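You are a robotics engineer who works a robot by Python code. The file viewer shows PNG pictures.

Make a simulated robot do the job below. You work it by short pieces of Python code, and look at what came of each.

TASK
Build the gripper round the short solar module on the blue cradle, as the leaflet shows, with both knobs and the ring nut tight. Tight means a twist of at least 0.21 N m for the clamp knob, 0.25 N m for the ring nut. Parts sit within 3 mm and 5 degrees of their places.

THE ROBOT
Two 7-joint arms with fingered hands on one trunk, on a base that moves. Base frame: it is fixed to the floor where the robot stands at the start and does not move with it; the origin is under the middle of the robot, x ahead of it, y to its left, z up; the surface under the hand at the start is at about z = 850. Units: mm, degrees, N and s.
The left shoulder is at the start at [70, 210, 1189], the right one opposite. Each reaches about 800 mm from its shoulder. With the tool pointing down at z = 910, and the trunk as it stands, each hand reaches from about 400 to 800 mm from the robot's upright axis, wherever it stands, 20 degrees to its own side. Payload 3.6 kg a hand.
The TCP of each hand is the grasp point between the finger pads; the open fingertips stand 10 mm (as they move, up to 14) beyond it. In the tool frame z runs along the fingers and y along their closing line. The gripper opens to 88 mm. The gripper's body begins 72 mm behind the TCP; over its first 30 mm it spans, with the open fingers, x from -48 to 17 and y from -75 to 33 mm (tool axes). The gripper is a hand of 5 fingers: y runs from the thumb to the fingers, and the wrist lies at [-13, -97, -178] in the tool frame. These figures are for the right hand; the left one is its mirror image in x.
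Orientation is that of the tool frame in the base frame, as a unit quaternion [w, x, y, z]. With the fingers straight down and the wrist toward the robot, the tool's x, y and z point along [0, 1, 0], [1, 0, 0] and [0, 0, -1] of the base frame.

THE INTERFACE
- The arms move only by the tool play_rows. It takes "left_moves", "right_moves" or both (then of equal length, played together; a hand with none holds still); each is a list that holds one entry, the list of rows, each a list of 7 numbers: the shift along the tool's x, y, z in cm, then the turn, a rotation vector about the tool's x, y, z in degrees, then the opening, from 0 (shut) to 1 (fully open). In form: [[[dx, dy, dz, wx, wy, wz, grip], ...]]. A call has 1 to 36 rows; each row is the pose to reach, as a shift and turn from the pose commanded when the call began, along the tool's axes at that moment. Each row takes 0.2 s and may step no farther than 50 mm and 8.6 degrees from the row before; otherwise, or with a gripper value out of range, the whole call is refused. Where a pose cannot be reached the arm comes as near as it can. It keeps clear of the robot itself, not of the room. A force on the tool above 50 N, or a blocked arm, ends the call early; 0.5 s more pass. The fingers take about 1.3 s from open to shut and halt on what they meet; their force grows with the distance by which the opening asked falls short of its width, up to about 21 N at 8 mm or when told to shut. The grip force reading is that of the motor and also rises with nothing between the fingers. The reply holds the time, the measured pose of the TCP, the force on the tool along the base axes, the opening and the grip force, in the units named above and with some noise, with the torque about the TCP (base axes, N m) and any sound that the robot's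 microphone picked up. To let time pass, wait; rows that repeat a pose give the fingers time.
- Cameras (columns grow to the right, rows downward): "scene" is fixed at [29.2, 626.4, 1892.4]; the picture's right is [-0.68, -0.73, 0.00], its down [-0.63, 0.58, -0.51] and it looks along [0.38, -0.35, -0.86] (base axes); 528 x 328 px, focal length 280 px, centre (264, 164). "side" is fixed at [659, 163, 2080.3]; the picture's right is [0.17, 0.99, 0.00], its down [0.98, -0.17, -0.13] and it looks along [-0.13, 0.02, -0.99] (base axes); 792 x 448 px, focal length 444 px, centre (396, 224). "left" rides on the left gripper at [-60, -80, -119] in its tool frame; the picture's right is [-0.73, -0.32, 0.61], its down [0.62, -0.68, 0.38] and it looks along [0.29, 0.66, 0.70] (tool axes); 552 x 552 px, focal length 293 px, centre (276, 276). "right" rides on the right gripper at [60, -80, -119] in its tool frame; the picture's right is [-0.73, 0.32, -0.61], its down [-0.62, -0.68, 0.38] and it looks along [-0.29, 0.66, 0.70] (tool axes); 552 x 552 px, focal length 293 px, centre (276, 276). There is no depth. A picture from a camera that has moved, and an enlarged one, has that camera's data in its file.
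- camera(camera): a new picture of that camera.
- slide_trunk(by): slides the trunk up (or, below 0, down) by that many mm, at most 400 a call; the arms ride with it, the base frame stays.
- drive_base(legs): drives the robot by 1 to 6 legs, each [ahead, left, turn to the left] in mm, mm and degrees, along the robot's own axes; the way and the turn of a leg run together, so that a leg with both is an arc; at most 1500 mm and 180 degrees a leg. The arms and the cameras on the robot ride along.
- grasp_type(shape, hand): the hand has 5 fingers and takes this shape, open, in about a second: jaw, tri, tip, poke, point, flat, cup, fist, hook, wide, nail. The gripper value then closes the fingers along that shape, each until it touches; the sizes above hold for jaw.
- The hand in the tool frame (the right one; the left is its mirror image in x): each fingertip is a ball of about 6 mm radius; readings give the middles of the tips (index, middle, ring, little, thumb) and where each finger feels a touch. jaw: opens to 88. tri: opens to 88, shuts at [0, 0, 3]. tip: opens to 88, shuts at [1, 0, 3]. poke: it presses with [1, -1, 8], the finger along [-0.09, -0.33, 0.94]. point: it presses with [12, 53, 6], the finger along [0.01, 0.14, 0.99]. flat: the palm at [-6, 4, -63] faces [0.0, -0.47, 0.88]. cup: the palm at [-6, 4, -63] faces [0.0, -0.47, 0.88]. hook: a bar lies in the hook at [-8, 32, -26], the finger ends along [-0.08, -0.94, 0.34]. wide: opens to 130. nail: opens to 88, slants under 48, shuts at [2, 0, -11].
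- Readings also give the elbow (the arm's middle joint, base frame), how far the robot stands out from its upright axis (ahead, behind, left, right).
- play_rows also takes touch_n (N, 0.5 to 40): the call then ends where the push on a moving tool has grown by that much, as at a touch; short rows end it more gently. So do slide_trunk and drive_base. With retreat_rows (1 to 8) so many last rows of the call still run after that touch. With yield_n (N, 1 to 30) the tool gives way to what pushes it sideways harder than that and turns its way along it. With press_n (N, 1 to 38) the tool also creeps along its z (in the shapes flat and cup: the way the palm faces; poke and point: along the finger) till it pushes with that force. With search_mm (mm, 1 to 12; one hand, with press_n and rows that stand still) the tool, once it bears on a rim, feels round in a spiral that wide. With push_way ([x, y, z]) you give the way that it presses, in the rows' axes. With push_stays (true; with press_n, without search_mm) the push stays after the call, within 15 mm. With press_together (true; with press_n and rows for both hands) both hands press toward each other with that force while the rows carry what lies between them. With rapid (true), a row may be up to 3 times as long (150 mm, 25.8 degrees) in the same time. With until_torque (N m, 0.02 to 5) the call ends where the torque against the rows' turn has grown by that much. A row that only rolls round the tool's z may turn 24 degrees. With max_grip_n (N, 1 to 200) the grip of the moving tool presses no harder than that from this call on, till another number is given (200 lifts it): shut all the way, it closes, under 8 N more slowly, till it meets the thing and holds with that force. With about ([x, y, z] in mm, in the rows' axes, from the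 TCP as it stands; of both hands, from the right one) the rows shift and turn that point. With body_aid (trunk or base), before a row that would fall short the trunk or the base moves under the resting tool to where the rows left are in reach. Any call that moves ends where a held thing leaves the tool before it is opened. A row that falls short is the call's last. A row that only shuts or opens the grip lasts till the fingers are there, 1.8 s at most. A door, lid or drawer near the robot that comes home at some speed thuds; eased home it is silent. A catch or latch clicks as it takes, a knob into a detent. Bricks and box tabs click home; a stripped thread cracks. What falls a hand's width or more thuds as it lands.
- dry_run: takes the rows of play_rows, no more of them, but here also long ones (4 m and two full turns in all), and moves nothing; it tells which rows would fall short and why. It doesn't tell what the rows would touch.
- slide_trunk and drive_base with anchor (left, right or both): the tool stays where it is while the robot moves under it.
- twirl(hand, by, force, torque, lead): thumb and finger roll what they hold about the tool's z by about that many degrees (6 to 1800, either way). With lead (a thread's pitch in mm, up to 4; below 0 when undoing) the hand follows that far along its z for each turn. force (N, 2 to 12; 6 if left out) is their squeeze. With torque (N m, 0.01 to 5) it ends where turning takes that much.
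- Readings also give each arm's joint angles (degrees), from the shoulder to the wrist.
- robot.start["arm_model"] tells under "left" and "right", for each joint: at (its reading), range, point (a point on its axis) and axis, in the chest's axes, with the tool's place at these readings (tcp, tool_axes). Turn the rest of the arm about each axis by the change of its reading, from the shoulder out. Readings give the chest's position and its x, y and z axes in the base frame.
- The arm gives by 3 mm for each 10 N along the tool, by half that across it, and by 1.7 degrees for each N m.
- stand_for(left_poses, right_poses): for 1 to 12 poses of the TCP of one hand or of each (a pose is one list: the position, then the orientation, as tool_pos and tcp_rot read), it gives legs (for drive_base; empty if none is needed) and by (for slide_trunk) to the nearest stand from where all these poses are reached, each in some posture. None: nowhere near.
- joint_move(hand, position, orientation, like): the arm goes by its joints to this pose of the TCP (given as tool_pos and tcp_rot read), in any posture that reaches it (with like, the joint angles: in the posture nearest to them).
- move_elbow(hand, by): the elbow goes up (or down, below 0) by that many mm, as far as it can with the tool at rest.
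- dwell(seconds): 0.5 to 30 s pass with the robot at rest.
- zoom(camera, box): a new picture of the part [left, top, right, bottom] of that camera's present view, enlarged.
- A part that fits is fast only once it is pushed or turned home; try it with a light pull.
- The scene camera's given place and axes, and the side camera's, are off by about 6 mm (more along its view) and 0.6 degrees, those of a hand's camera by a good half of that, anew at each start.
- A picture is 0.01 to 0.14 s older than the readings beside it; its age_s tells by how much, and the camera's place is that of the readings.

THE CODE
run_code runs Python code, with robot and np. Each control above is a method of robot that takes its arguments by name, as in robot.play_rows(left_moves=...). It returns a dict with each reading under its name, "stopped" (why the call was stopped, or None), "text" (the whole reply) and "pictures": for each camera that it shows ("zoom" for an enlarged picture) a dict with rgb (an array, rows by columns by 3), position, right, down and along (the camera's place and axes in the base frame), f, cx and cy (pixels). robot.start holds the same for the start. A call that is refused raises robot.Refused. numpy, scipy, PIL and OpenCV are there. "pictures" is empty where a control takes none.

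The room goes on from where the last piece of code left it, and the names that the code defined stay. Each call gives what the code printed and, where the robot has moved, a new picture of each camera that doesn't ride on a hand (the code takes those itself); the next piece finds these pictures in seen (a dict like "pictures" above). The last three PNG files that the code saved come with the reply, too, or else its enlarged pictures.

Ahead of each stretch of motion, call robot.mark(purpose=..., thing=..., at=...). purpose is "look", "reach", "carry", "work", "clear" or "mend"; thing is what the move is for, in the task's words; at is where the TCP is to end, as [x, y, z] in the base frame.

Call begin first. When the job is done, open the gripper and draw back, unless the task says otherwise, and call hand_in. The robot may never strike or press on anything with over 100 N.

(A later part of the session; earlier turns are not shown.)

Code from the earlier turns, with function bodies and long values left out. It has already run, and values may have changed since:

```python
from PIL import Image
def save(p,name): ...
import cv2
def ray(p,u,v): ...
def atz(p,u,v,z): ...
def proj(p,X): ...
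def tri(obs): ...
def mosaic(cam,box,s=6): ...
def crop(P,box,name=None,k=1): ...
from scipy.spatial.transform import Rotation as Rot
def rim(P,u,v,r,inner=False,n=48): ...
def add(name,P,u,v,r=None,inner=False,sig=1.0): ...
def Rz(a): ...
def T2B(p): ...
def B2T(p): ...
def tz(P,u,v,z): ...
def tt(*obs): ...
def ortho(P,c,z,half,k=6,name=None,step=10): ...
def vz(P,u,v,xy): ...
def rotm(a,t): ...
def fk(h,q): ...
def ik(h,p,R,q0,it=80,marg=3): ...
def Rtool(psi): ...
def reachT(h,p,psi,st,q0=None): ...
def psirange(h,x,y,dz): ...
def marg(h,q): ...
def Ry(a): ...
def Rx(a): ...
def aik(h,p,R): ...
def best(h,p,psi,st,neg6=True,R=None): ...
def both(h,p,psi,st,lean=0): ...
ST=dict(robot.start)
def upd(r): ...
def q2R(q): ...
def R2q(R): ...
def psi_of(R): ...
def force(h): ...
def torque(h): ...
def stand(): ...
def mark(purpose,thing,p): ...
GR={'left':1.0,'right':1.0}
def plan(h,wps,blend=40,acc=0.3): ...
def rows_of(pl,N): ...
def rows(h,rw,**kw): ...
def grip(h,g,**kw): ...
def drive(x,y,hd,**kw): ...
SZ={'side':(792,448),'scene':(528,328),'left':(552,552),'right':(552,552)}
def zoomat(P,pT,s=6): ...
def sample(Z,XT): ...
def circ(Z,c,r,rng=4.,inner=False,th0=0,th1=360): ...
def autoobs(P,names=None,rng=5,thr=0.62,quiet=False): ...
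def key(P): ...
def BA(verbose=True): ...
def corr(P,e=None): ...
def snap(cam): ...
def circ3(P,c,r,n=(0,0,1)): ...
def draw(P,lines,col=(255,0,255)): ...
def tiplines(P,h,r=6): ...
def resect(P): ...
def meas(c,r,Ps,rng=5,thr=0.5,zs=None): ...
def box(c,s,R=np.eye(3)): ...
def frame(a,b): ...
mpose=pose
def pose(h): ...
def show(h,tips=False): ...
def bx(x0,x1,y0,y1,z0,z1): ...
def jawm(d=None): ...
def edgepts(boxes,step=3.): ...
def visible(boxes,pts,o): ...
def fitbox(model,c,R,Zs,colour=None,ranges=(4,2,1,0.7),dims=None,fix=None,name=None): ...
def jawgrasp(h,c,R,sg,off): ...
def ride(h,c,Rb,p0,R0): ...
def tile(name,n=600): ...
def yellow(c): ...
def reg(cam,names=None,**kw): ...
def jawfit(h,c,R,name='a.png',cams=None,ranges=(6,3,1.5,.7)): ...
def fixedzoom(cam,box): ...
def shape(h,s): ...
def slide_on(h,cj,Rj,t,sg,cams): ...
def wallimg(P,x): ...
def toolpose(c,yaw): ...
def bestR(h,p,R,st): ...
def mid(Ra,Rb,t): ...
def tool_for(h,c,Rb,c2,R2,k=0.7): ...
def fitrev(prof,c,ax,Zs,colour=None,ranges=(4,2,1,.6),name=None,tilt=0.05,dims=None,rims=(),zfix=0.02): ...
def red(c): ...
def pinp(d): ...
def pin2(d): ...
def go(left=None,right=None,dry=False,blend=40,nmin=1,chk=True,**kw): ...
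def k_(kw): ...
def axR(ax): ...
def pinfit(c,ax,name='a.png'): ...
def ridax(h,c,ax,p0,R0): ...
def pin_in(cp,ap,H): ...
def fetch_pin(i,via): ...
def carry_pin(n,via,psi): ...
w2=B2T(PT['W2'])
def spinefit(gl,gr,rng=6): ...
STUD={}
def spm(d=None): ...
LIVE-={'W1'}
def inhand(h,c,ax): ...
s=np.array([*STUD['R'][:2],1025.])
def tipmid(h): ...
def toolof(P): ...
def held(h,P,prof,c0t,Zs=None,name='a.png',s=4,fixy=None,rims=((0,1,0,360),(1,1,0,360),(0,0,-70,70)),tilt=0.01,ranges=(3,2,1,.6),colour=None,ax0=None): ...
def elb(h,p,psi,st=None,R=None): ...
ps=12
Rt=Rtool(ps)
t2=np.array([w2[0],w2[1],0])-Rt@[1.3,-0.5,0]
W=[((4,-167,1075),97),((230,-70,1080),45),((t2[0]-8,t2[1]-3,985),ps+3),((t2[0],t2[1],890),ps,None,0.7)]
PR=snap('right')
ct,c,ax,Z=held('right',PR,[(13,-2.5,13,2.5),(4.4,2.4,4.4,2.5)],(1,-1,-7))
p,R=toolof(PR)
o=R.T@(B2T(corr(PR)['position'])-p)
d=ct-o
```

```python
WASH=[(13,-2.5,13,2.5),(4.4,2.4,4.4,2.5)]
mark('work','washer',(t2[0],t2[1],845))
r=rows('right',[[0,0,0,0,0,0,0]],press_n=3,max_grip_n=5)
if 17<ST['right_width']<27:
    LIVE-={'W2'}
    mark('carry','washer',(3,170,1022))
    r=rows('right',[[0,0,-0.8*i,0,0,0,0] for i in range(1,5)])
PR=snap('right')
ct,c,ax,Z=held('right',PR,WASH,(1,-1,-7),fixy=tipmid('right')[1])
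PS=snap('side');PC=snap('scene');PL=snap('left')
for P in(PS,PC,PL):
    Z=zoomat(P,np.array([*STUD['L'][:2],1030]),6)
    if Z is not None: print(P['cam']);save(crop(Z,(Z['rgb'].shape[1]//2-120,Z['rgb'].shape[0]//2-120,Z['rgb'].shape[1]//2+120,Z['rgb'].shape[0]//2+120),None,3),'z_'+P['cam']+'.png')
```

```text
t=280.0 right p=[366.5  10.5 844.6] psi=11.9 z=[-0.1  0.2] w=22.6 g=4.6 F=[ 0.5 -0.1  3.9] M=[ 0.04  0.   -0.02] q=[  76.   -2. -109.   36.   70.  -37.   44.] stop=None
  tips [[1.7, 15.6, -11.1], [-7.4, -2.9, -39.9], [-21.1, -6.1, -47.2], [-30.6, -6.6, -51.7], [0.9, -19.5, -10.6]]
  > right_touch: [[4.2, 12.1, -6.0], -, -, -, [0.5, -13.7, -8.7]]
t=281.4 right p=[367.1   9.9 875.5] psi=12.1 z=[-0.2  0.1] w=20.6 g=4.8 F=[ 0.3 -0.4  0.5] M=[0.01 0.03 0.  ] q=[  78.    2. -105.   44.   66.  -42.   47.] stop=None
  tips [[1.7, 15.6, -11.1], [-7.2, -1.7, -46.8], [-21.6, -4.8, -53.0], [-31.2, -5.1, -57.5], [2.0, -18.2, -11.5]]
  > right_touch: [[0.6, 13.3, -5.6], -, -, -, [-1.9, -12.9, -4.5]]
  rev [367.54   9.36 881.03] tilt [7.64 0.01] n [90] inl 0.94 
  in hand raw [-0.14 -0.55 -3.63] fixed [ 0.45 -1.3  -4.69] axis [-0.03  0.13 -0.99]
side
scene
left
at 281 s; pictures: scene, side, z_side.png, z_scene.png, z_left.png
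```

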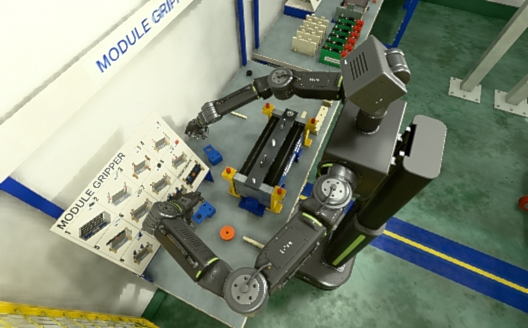

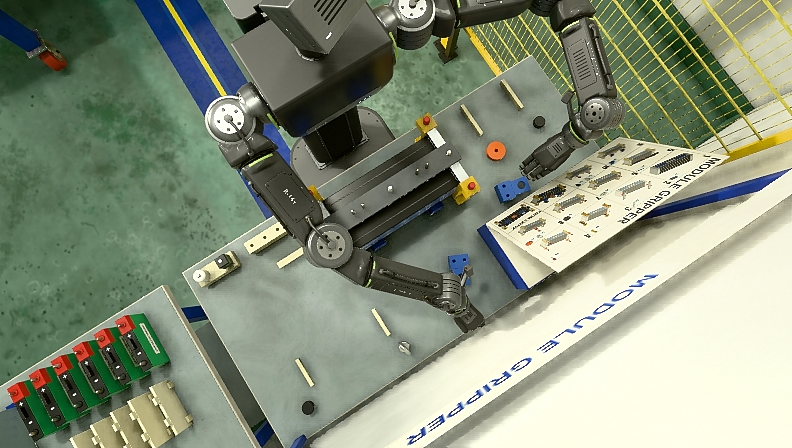

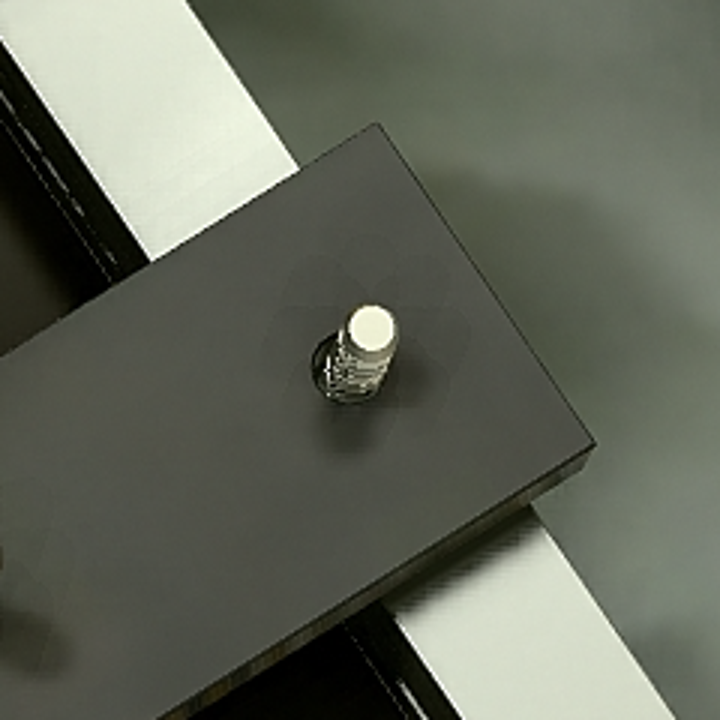

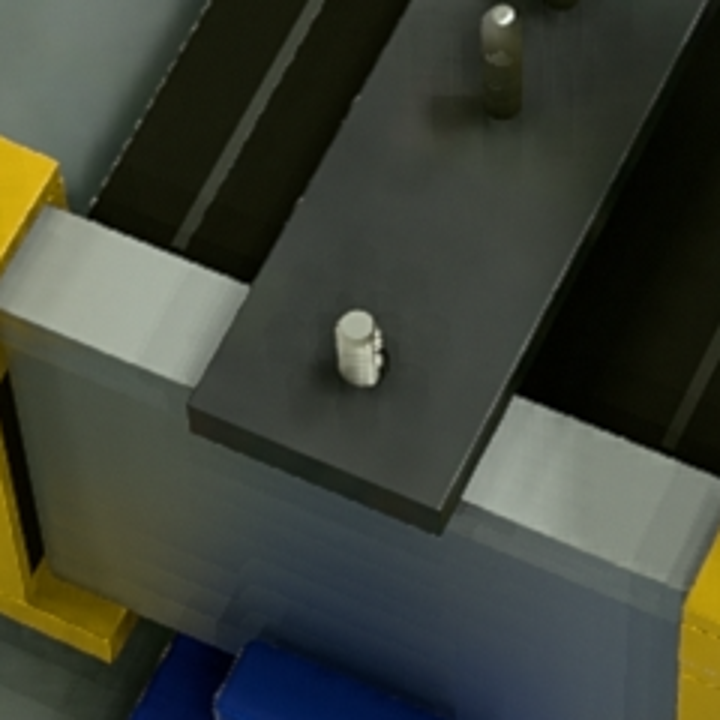

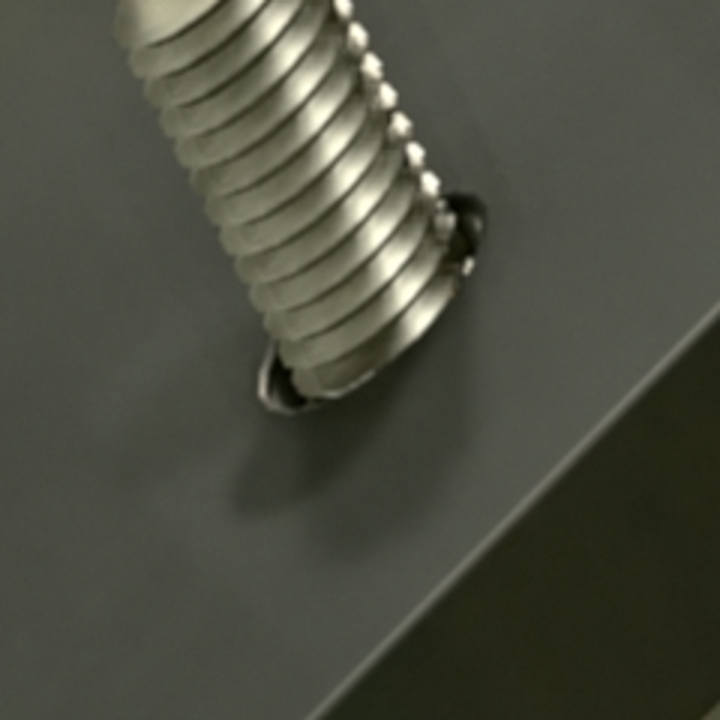

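```python
sL=meas((*STUD['L'][:2],1044.5),2.8,[PS,PC],rng=2,thr=0.4)
STP=[(4,2,4,17.8),(4,17.8,2.9,19)]
ZL=zoomat(PL,np.array([*STUD['L'][:2],1036]),4)
cs_,ax_=fitrev(STP,(sL[0],sL[1],1025.5),(0,0,1),[ZL,zoomat(PS,sL,6)],None,(2,1,.6),'b.png',tilt=1,rims=[(1,1,0,360)],zfix=0.02)
cw=ct.copy();aw=toolof(PR)[1].T@ax
def tilt_for(h,psi,aw,k=1.):
    R=Rtool(psi);a=R@aw;rv=np.cross(a,[0,0,1]);return Rot.from_rotvec(k*rv/np.linalg.norm(rv)*np.arcsin(np.linalg.norm(rv))).as_matrix()@R
Rt=tilt_for('right',55,aw,0.7);tp=np.array([sL[0],sL[1],1045+2.5+6])-Rt@(cw+[0,0,-1.5]);print(tp)
W=[((350,5,985),15),((215,50,1085),35),((tp[0]+15,tp[1]-5,1080),Rt),(tp,Rt,None,0.5)]
go(right=W,dry=True)
```

```text
meas [   3.34  170.3  1044.82]  side:(3.2,170.3) r3.1 q1.00 scene:(3.4,170.3) r3.1 q0.88
  rev [   3.69  170.21 1025.52] tilt [-0.36  0.84] n [53, 62] inl 0.98 
[   4.88  171.49 1047.46]
16 rows: every row is in reach
at 281 s; pictures: scene, side, b.png
```

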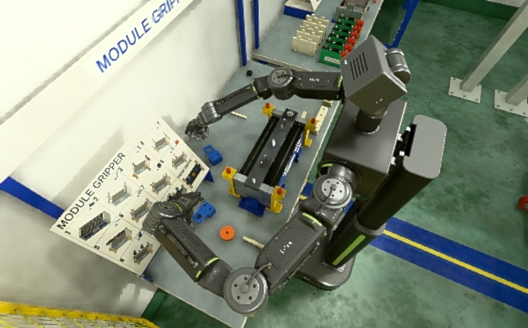

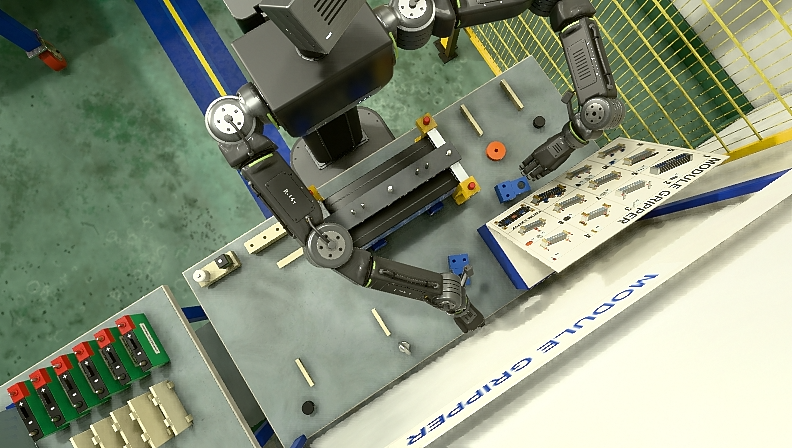

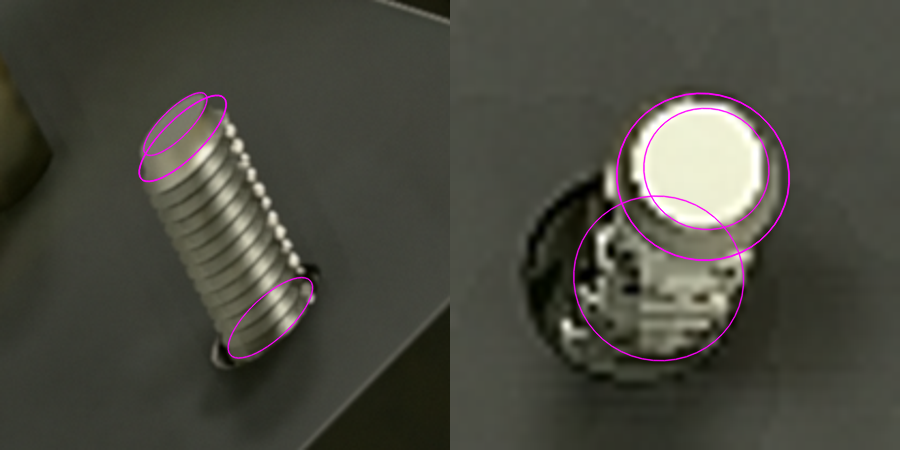

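```python
go(right=W,blend=[50,60,15]);show('right',True)
PR=snap('right');PL=snap('left');print(toolof(PR)[0],pose('right')[0])
ct,c,ax,Z=held('right',PR,WASH,(1,-1,-5),fixy=tipmid('right')[1])
ZL=zoomat(PL,np.array([*sL[:2],1045]),3)
cL,axL=fitrev(WASH,c,ax,[ZL],None,(3,2,1,.6),'b.png',tilt=0.02,rims=[(0,1,-70,70),(0,0,-70,70)],zfix=0.02)
cs_,ax_=fitrev(STP,(sL[0],sL[1],1025.8),(0,0,1),[ZL],None,(2,1,.6),None,tilt=1,rims=[(1,1,0,360)],zfix=0.3)
Z=zoomat(PR,np.array([*sL[:2],1040]),4)
Zd=draw(Z,[circ3(None,[c[0],c[1],1025],4),circ3(None,[c[0],c[1],1034],4),circ3(None,[c[0],c[1],1043.5],4)])
Image.fromarray(cv2.resize(Zd['rgb'],(900,900),interpolation=cv2.INTER_CUBIC)).save('c.png')
```

```text
t=286.0 right p=[   5.5  170.7 1047.1] psi=55.2 z=[3.9 3.5] w=20.4 g=4.7 F=[-0.3 -0.2  0. ] M=[-0.01 -0.02 -0.02] q=[101.   3. -97. 122.  54. -64.  76.] stop=None
  > right_touch: [[1.6, 11.8, -5.5], -, -, -, [-2.4, -12.3, -6.8]]
t=286.0 right p=[   5.5  170.7 1047.1] psi=55.2 z=[3.9 3.5] w=20.4 g=4.7 F=[-0.3 -0.2  0. ] M=[-0.01 -0.02 -0.02] q=[101.   3. -97. 122.  54. -64.  76.] stop=None
  tips [[2.1, 14.8, -11.4], [-6.2, -1.8, -48.2], [-20.8, -4.0, -53.6], [-31.2, -5.1, -57.5], [0.8, -17.4, -11.0]]
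  > right_touch: [[1.6, 11.8, -5.5], -, -, -, [-2.4, -12.3, -6.8]]
[   4.83  169.6  1049.1 ] [   4.86  171.02 1047.95]
  rev [   3.35  168.62 1053.21] tilt [ 4.26 -3.78] n [89] inl 0.98 
  in hand raw [ 0.57 -1.26 -4.25] fixed [ 0.6 -1.3 -4.3] axis [-0.12  0.08 -0.99]
  rev [  -4.29  125.93 1035.44] tilt [-4.01 -4.83] n [43] inl 0.96 
  rev [   3.71  170.59 1025.56] tilt [0.38 0.06] n [62] inl 0.88
at 286 s; pictures: scene, side, a.png, b.png, c.png
```

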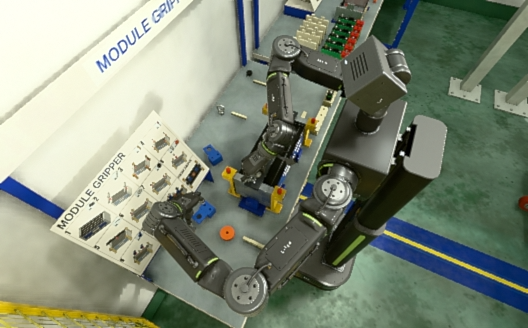

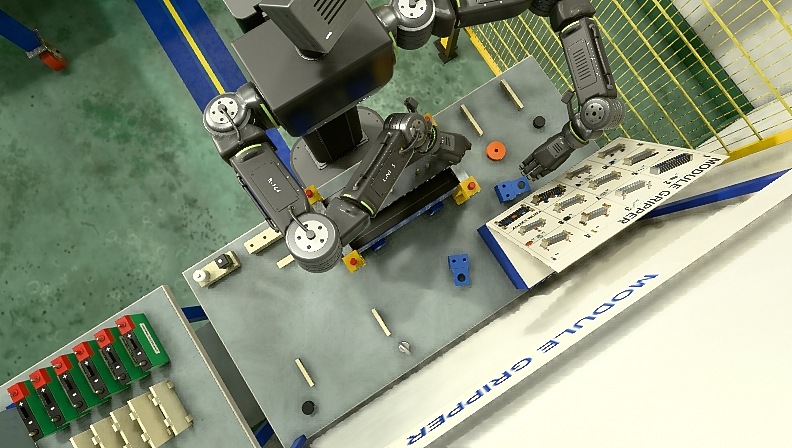

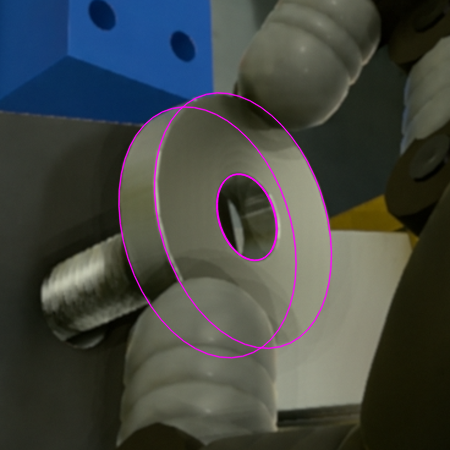

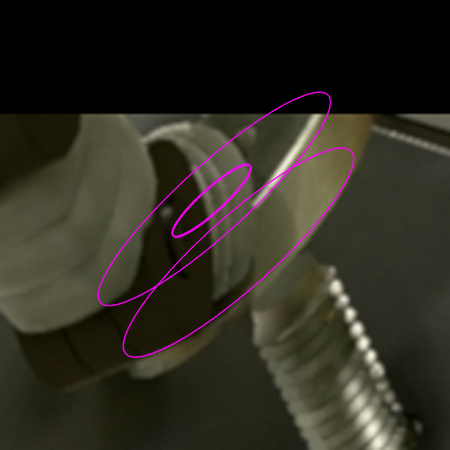

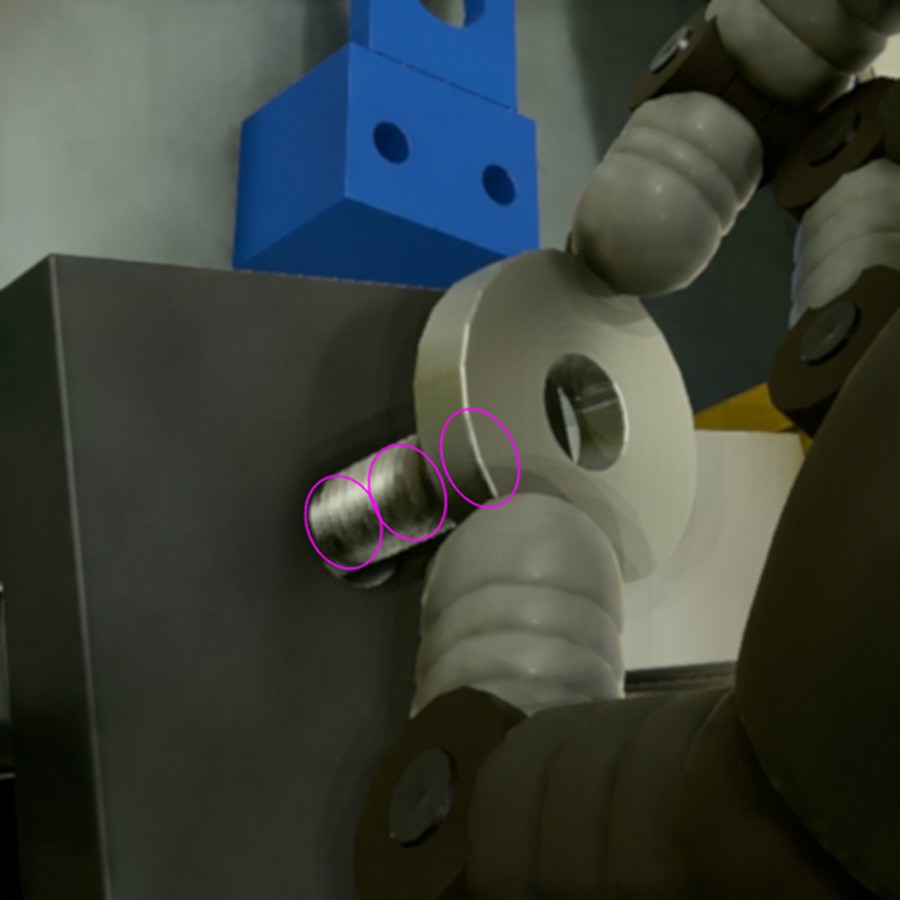

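```python
ZL=zoomat(PL,np.array([*sL[:2],1046]),3)
c0=np.array([cs_[0],cs_[1],c[2]])
Zd=draw(ZL,[circ3(None,c0+ax*2.5,13,ax),circ3(None,c0-ax*2.5,13,ax),circ3(None,cs_+[0,0,19],2.9)])
Image.fromarray(cv2.resize(Zd['rgb'],(1100,1100),interpolation=cv2.INTER_CUBIC)).save('c.png')
print(B2T(corr(PL)['position']))
```

```text
[  63.16  421.78 1139.9 ]
at 286 s; pictures: c.png
```

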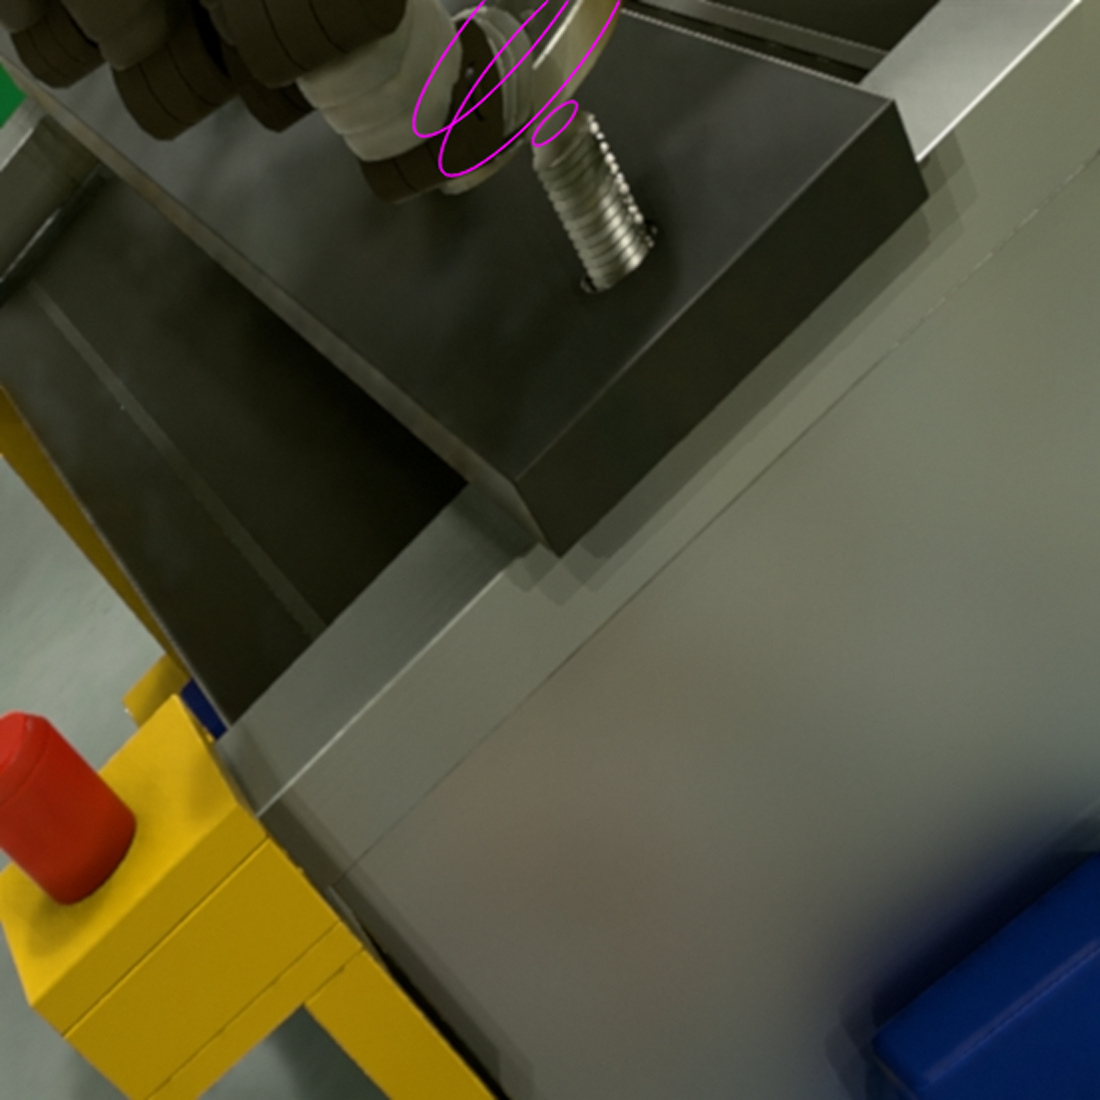

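```python
ZL=zoomat(PL,np.array([*sL[:2],1046]),6)
out=[]
for dx in(0,1.3):
    c0=np.array([cs_[0]+dx,cs_[1],1051.2])
    Zd=draw(crop(ZL,(100,0,400,200),None,3),[circ3(None,c0+ax*2.5,13,ax),circ3(None,c0-ax*2.5,13,ax),circ3(None,cs_+[0,0,19],2.9)])
    out.append((255*(Zd['rgb']/255.)**0.7).astype(np.uint8))
Image.fromarray(np.hstack(out)).save('c.png')
```

```text
at 286 s; pictures: c.png
```

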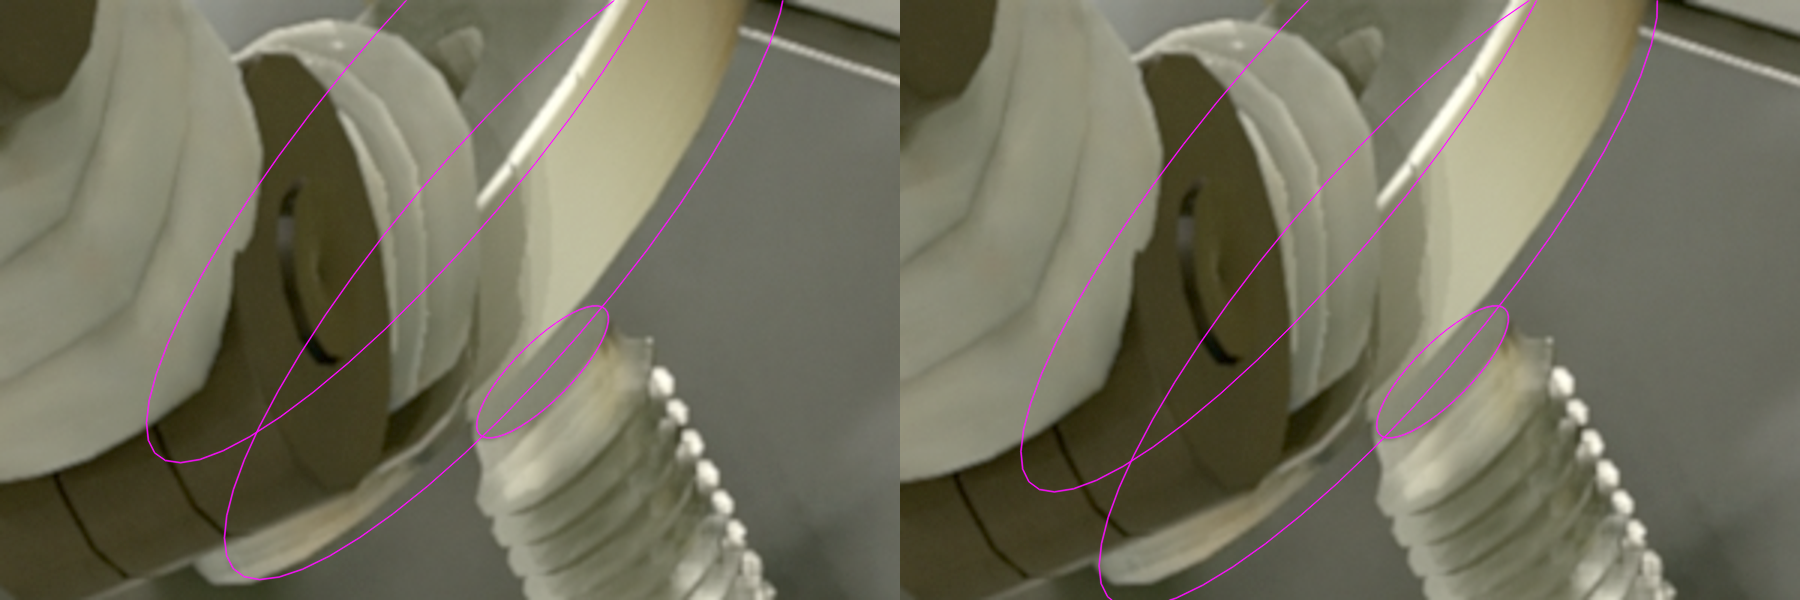

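```python
go(right=[((3.55,170.7,1046),None,None,0.3),((3.55,170.7,1039),None,None,0.06),((3.55,170.7,1025),None,None,0.1)],touch_n=3.5,blend=1);show('right',True)
PR=snap('right');PL=snap('left');print(toolof(PR)[0],pose('right')[0])
ct,c,ax,Z=held('right',PR,WASH,(1,-1,-5),fixy=tipmid('right')[1])
save(zoomat(PL,np.array([*sL[:2],1040]),4),'b.png')
```

```text
t=288.0 right p=[   3.8  170.3 1026.9] psi=55.2 z=[3.9 3.5] w=18.0 g=5.2 F=[ 0.8 -0.6 -0.4] M=[ 0.02  0.01 -0.02] q=[ 99.   2. -99. 122.  50. -64.  77.] stop=stopped in row 6 (right hand): the force on the tool changed by as much as was asked; the commanded pose now lies on the row's line, as far along as the tool got
  > right_touch: [[0.8, 11.3, -5.1], -, -, -, [-0.1, -13.4, -5.2]]
  > stopped in row 6 (right hand): the force on the tool changed by as much as was asked; the commanded pose now lies on the row's line, as far along as the tool got
t=288.0 right p=[   3.8  170.3 1026.9] psi=55.2 z=[3.9 3.5] w=18.0 g=5.2 F=[ 0.8 -0.6 -0.4] M=[ 0.02  0.01 -0.02] q=[ 99.   2. -99. 122.  50. -64.  77.] stop=stopped in row 6 (right hand): the force on the tool changed by as much as was asked; the commanded pose now lies on the row's line, as far along as the tool got
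  tips [[2.8, 14.2, -9.7], [-6.2, -1.8, -48.2], [-20.8, -4.0, -53.6], [-31.2, -5.1, -57.5], [1.7, -18.1, -10.0]]
  > right_touch: [[0.8, 11.3, -5.1], -, -, -, [-0.1, -13.4, -5.2]]
  > stopped in row 6 (right hand): the force on the tool changed by as much as was asked; the commanded pose now lies on the row's line, as far along as the tool got
[   4.29  171.69 1029.11] [   3.55  170.9  1028.89]
  rev [   4.1   170.51 1031.58] tilt [ 7.11 -2.85] n [85] inl 0.83 
  in hand raw [-0.58 -0.85 -2.54] fixed [ 0.31 -1.95 -4.13] axis [-0.15  0.12 -0.98]
at 288 s; pictures: scene, side, a.png, b.png
```

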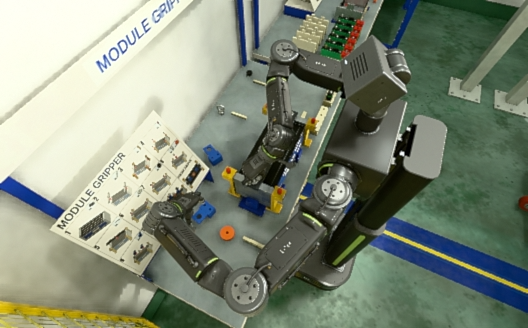

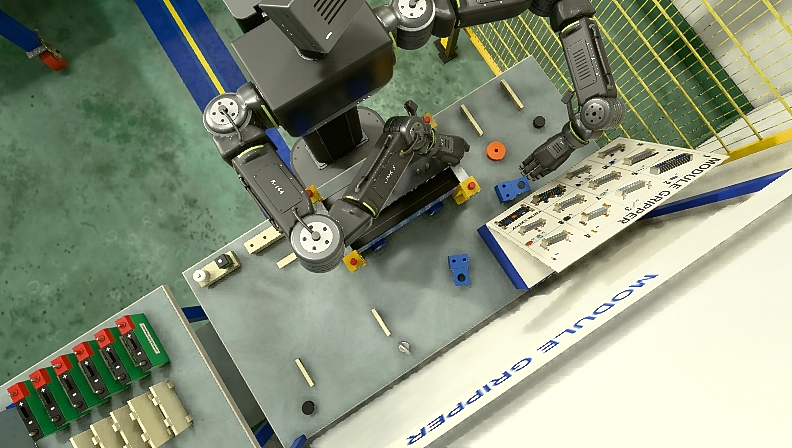

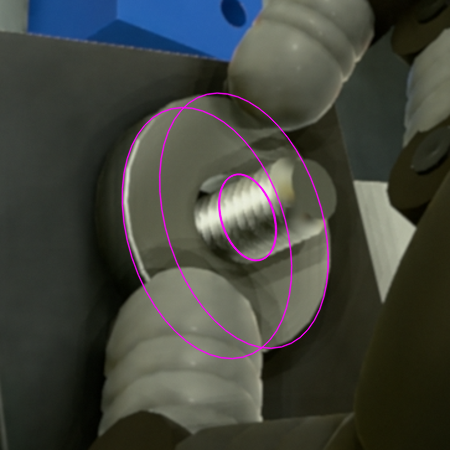

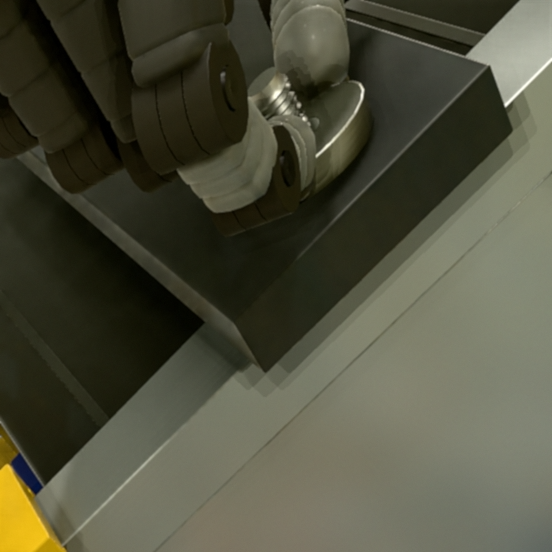

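```python
mark('clear','washer',(3.6,170.7,1028))
grip('right',0.41)
PR=snap('right');PL=snap('left');PS=snap('side');PC=snap('scene')
def tile(Ps,pts,name,half=45,px=450,gam=0.6):
    rws=[]
    for pt in pts:
        out=[]
        for P in Ps:
            pt=np.array(pt,float);dist=np.linalg.norm(T2B(pt)-P['position']);W_,H_=SZ[P['cam']]
            s_=min(6,max(1,min(W_,H_)/(2*half*P['f']/dist)));Z=zoomat(P,pt,s_)
            if Z is None: out.append(np.zeros((px,px,3),np.uint8));continue
            u,v=proj(corr(Z),T2B(pt));m=int(half*Z['f']/((T2B(pt)-P['position'])@P['along']))
            Q=crop(Z,(int(u)-m,int(v)-m,int(u)+m,int(v)+m),None,px/2/m)
            out.append(cv2.resize((255*(Q['rgb']/255.)**gam).astype(np.uint8),(px,px)))
        rws.append(np.hstack(out))
    Image.fromarray(np.vstack(rws)).save(name)
tile([PR,PL],[(*sL[:2],1030)],'a.png',30)
tile([PS,PC,PL],[(342,-476,865),(36,480,865),(351,-183,875)],'b.png',40)
```

```text
t=289.7 right p=[   4.6  171.3 1027.6] psi=55.2 z=[3.9 3.5] w=36.9 g=0.0 F=[-0.   0.2  0.3] M=[ 0.03 -0.    0.04] q=[ 99.   2. -99. 122.  50. -64.  77.] stop=None
  tips [[0.3, 23.9, -10.8], [-6.9, -3.2, -40.7], [-21.5, -6.2, -46.9], [-30.8, -7.3, -51.4], [1.1, -24.8, -10.8]]
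  > right_mean force: [0.29, -0.04, 0.15]
at 290 s; pictures: scene, side, a.png, b.png
```

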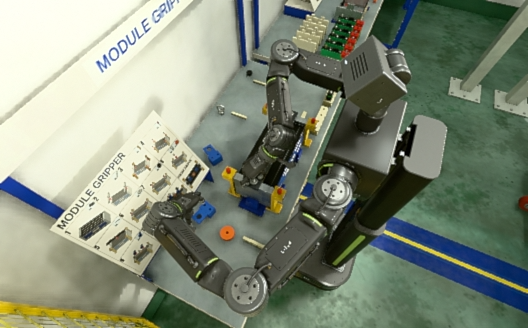

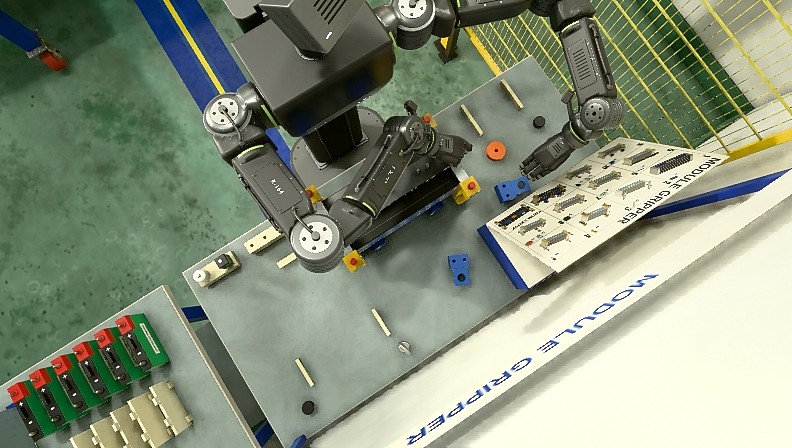

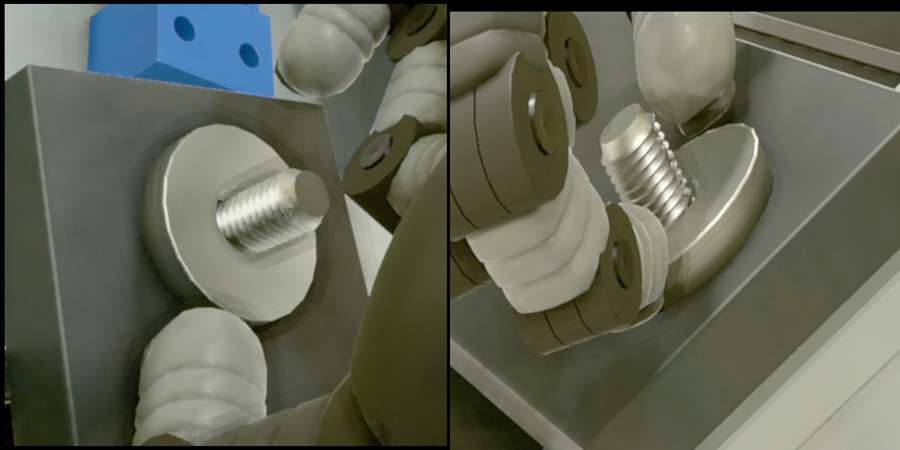

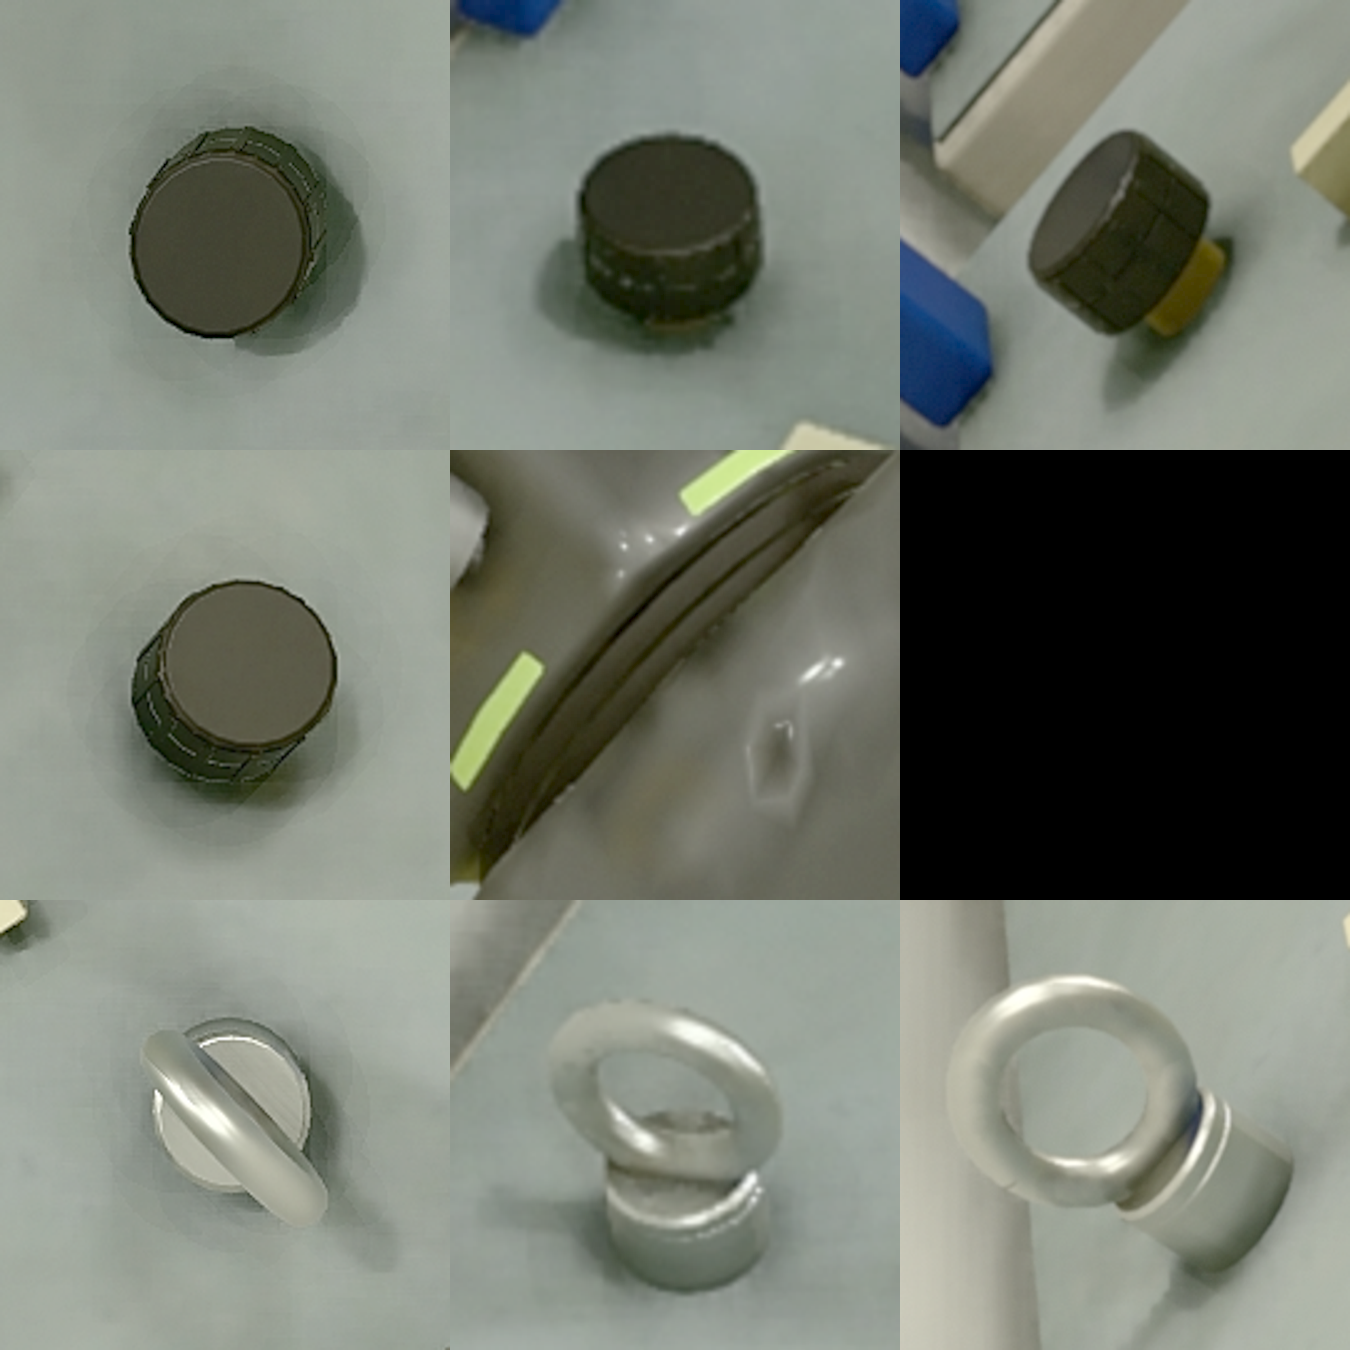

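```python
KP=lambda d:[(d[0],d[1],d[0],d[2]),(d[3],0,d[3],d[1]-3)]
k0=np.array([342,-476,850.])
Zs=[zoomat(P,k0+[0,0,15],6) for P in(PS,PC,PL)]
kR,ax,dk=fitrev(KP,k0,(0,0,1),Zs,None,(5,3,2,1,.6),'a.png',tilt=1,dims=[16,8,27,9],rims=[(0,1,0,360),(0,0,-80,80)],zfix=1)
k0=np.array([36,480,850.])
Zs=[zoomat(PS,k0+[0,0,15],6)]
kL,ax=fitrev(KP(dk)[:1],k0,(0,0,1),Zs,None,(5,3,2,1,.6),'b.png',tilt=1,rims=[(0,1,0,360),(0,0,-80,80)],zfix=3)
k0=np.array([351,-183,850.])
Zs=[zoomat(P,k0+[0,0,25],6) for P in(PS,PC,PL)]
rN,ax,dn=fitrev(lambda d:[(d[0],0,d[0],d[1])],k0,(0,0,1),Zs,None,(4,2,1,.6),'c.png',tilt=1,dims=[13.5,20],rims=[(0,1,-90,90),(0,0,-80,80)],zfix=1)
```

```text
rev [ 343.14 -476.12  849.98] tilt [-0.71  0.95] n [74, 75, 75] inl 0.96 [15.62  7.85 23.31 13.05]
  rev [ 38.05 480.29 849.96] tilt [-2.61  0.63] n [59] inl 0.97 
  rev [ 351.57 -181.94  849.1 ] tilt [-2.74  0.94] n [41, 41, 43] inl 0.94 [13.61 20.68]
at 290 s; pictures: a.png, b.png, c.png
```

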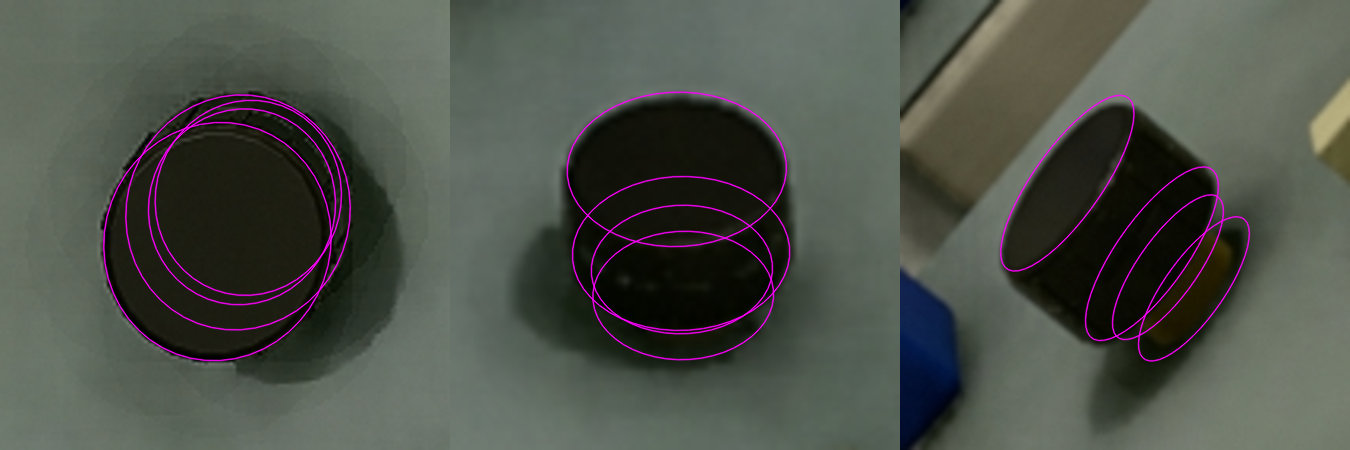

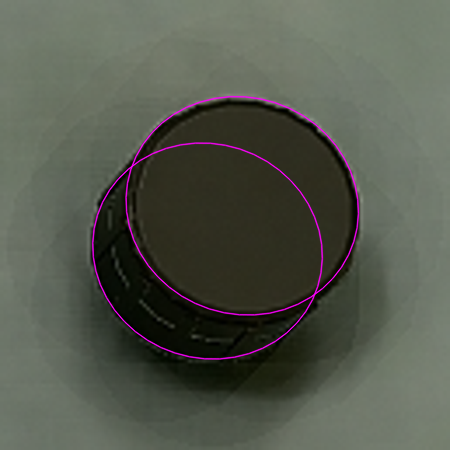

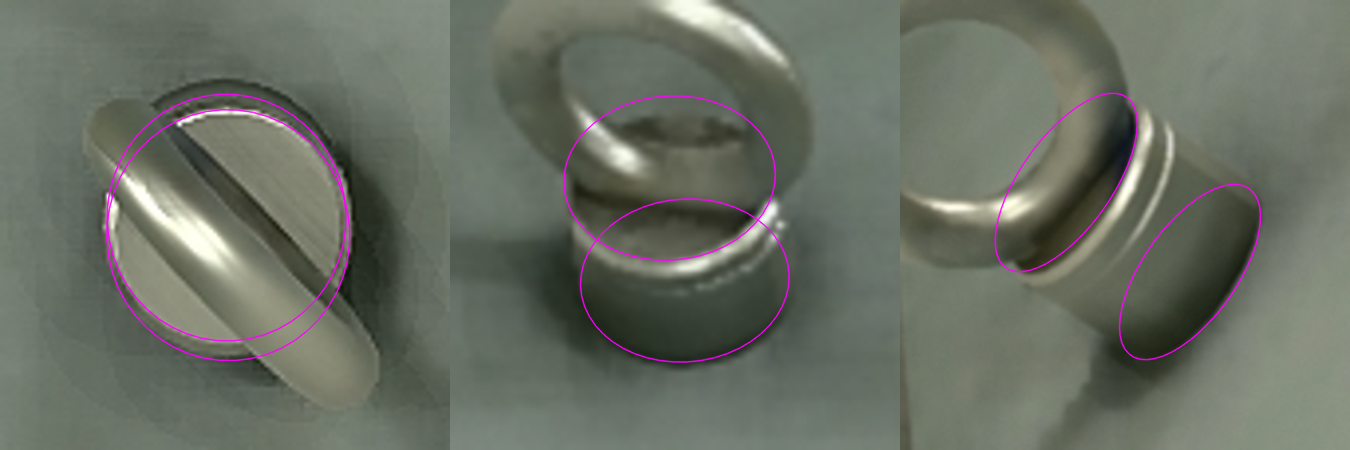

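```python
Z1=zoomat(PS,np.array([360,-510,860.]),4);Z2=zoomat(PC,np.array([370,-510,900.]),4);Z3=zoomat(PL,np.array([370,-510,900.]),4)
save(Z1,'a.png');save(Z2,'b.png');save(Z3,'c.png')
for ps in(-45,-35,-25,-15,-5,5): elb('right',(343,-476,867),ps)
for ps in(-90,-70,-50,-30,-10,10): elb('left',(37,480,867),ps)
for ps in(-80,-90,-100,-110,-120,-130): elb('left',(3,170,1050),ps)
for ps in(80,90,100,110,120,130): elb('right',(3,-166,1050),ps)
show('left');print(B2T(ST['left_elbow']))
```

```text
-45 margin 34.5 [  78.   37. -108.   36.   69.  -44.   64.] elbow [  -4. -376. 1152.] z range 1066.0 1179.0
-35 margin 37.0 [  78.   40. -109.   39.   75.  -38.   52.] elbow [ -11. -389. 1155.] z range 1060.0 1184.0
-25 margin 36.5 [  78.   41. -110.   38.   85.  -33.   35.] elbow [ -16. -395. 1156.] z range 1061.0 1184.0
-15 margin 33.5 [  78.   41. -112.   36.  102.  -29.   12.] elbow [ -16. -395. 1155.] z range 1068.0 1179.0
-5 margin 26.0 [ 56.  29.  -7.  28.  36. -51. -23.] elbow [ -17. -359. 1090.] z range 1087.0 1163.0
5 far -3.082692576532054
-90 margin 11.8 [  88.   83. -121.   76.  138.  -69. -118.] elbow [-190.  510. 1199.] z range 1149.0 1280.0
-70 margin 22.8 [ -31.   88.   -0.   83.  136.  -58. -101.] elbow [-228.  515. 1195.] z range 1096.0 1293.0
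-50 margin 24.0 [ 59.  95. -95.  92. 140. -41. -88.] elbow [-249.  517. 1215.] z range 1035.0 1307.0
-30 margin 36.2 [  69.  100. -105.  100.  128.  -26.  -61.] elbow [-275.  516. 1219.] z range 999.0 1319.0
-10 margin 35.8 [  74.  103. -111.  108.   85.  -17.   -5.] elbow [-292.  514. 1219.] z range 965.0 1329.0
10 margin 29.0 [  79.  104. -116.  115.   39.  -27.   54.] elbow [-297.  514. 1214.] z range 944.0 1334.0
-80 margin 3.5 [ 29.  67. -20. 140.  98. -77. -19.] elbow [-162.  487. 1120.] z range 1120.0 1406.0
-90 margin 7.0 [ 50.  74. -44. 137. 107. -71. -32.] elbow [-155.  497. 1166.] z range 1121.0 1404.0
-100 margin 10.5 [ 68.  74. -64. 134. 114. -70. -44.] elbow [-142.  495. 1189.] z range 1144.0 1400.0
-110 margin 13.5 [ 99.  72. -98. 130. 123. -67. -58.] elbow [-128.  491. 1233.] z range 1166.0 1397.0
-120 margin 16.5 [-46. 120.  41. 128. 140. -59. -80.] elbow [-112.  464. 1318.] z range 1187.0 1393.0
-130 margin 19.0 [-46. 125.  39. 125. 144. -62. -91.] elbow [ -97.  448. 1334.] z range 1229.0 1405.0
80 margin 4.0 [ 135.   73. -137.  140.  112.  -45.  -27.] elbow [-166. -500. 1280.] z range 1118.0 1421.0
90 margin 7.5 [ 130.   71. -131.  136.  120.  -49.  -41.] elbow [-154. -496. 1279.] z range 1119.0 1401.0
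100 margin 11.0 [ 124.   69. -126.  133.  125.  -54.  -53.] elbow [-140. -491. 1277.] z range 1142.0 1398.0
110 margin 14.2 [ 128.   64. -131.  130.  133.  -56.  -67.] elbow [-125. -479. 1297.] z range 1164.0 1394.0
120 margin 17.2 [ 123.   62. -126.  127.  135.  -62.  -75.] elbow [-109. -471. 1294.] z range 1185.0 1390.0
130 margin 17.2 [-49. 127.  43. 124. 144. -62. -90.] elbow [ -94. -448. 1332.] z range 1226.0 1402.0
t=289.7 left p=[ 129.6  344.4 1016.7] psi=-85.6 z=[-0.1  0.1] w=70.2 g=0.1 F=[ 0.3 -0.1  0.4] M=[0.03 0.03 0.02] q=[ 88.  78. -91.  95. 124. -74. -74.] stop=None
  > left_mean force: [0.07, 0.15, 0.14]
[-152.5   503.58 1211.5 ]
at 290 s; pictures: a.png, b.png, c.png
```

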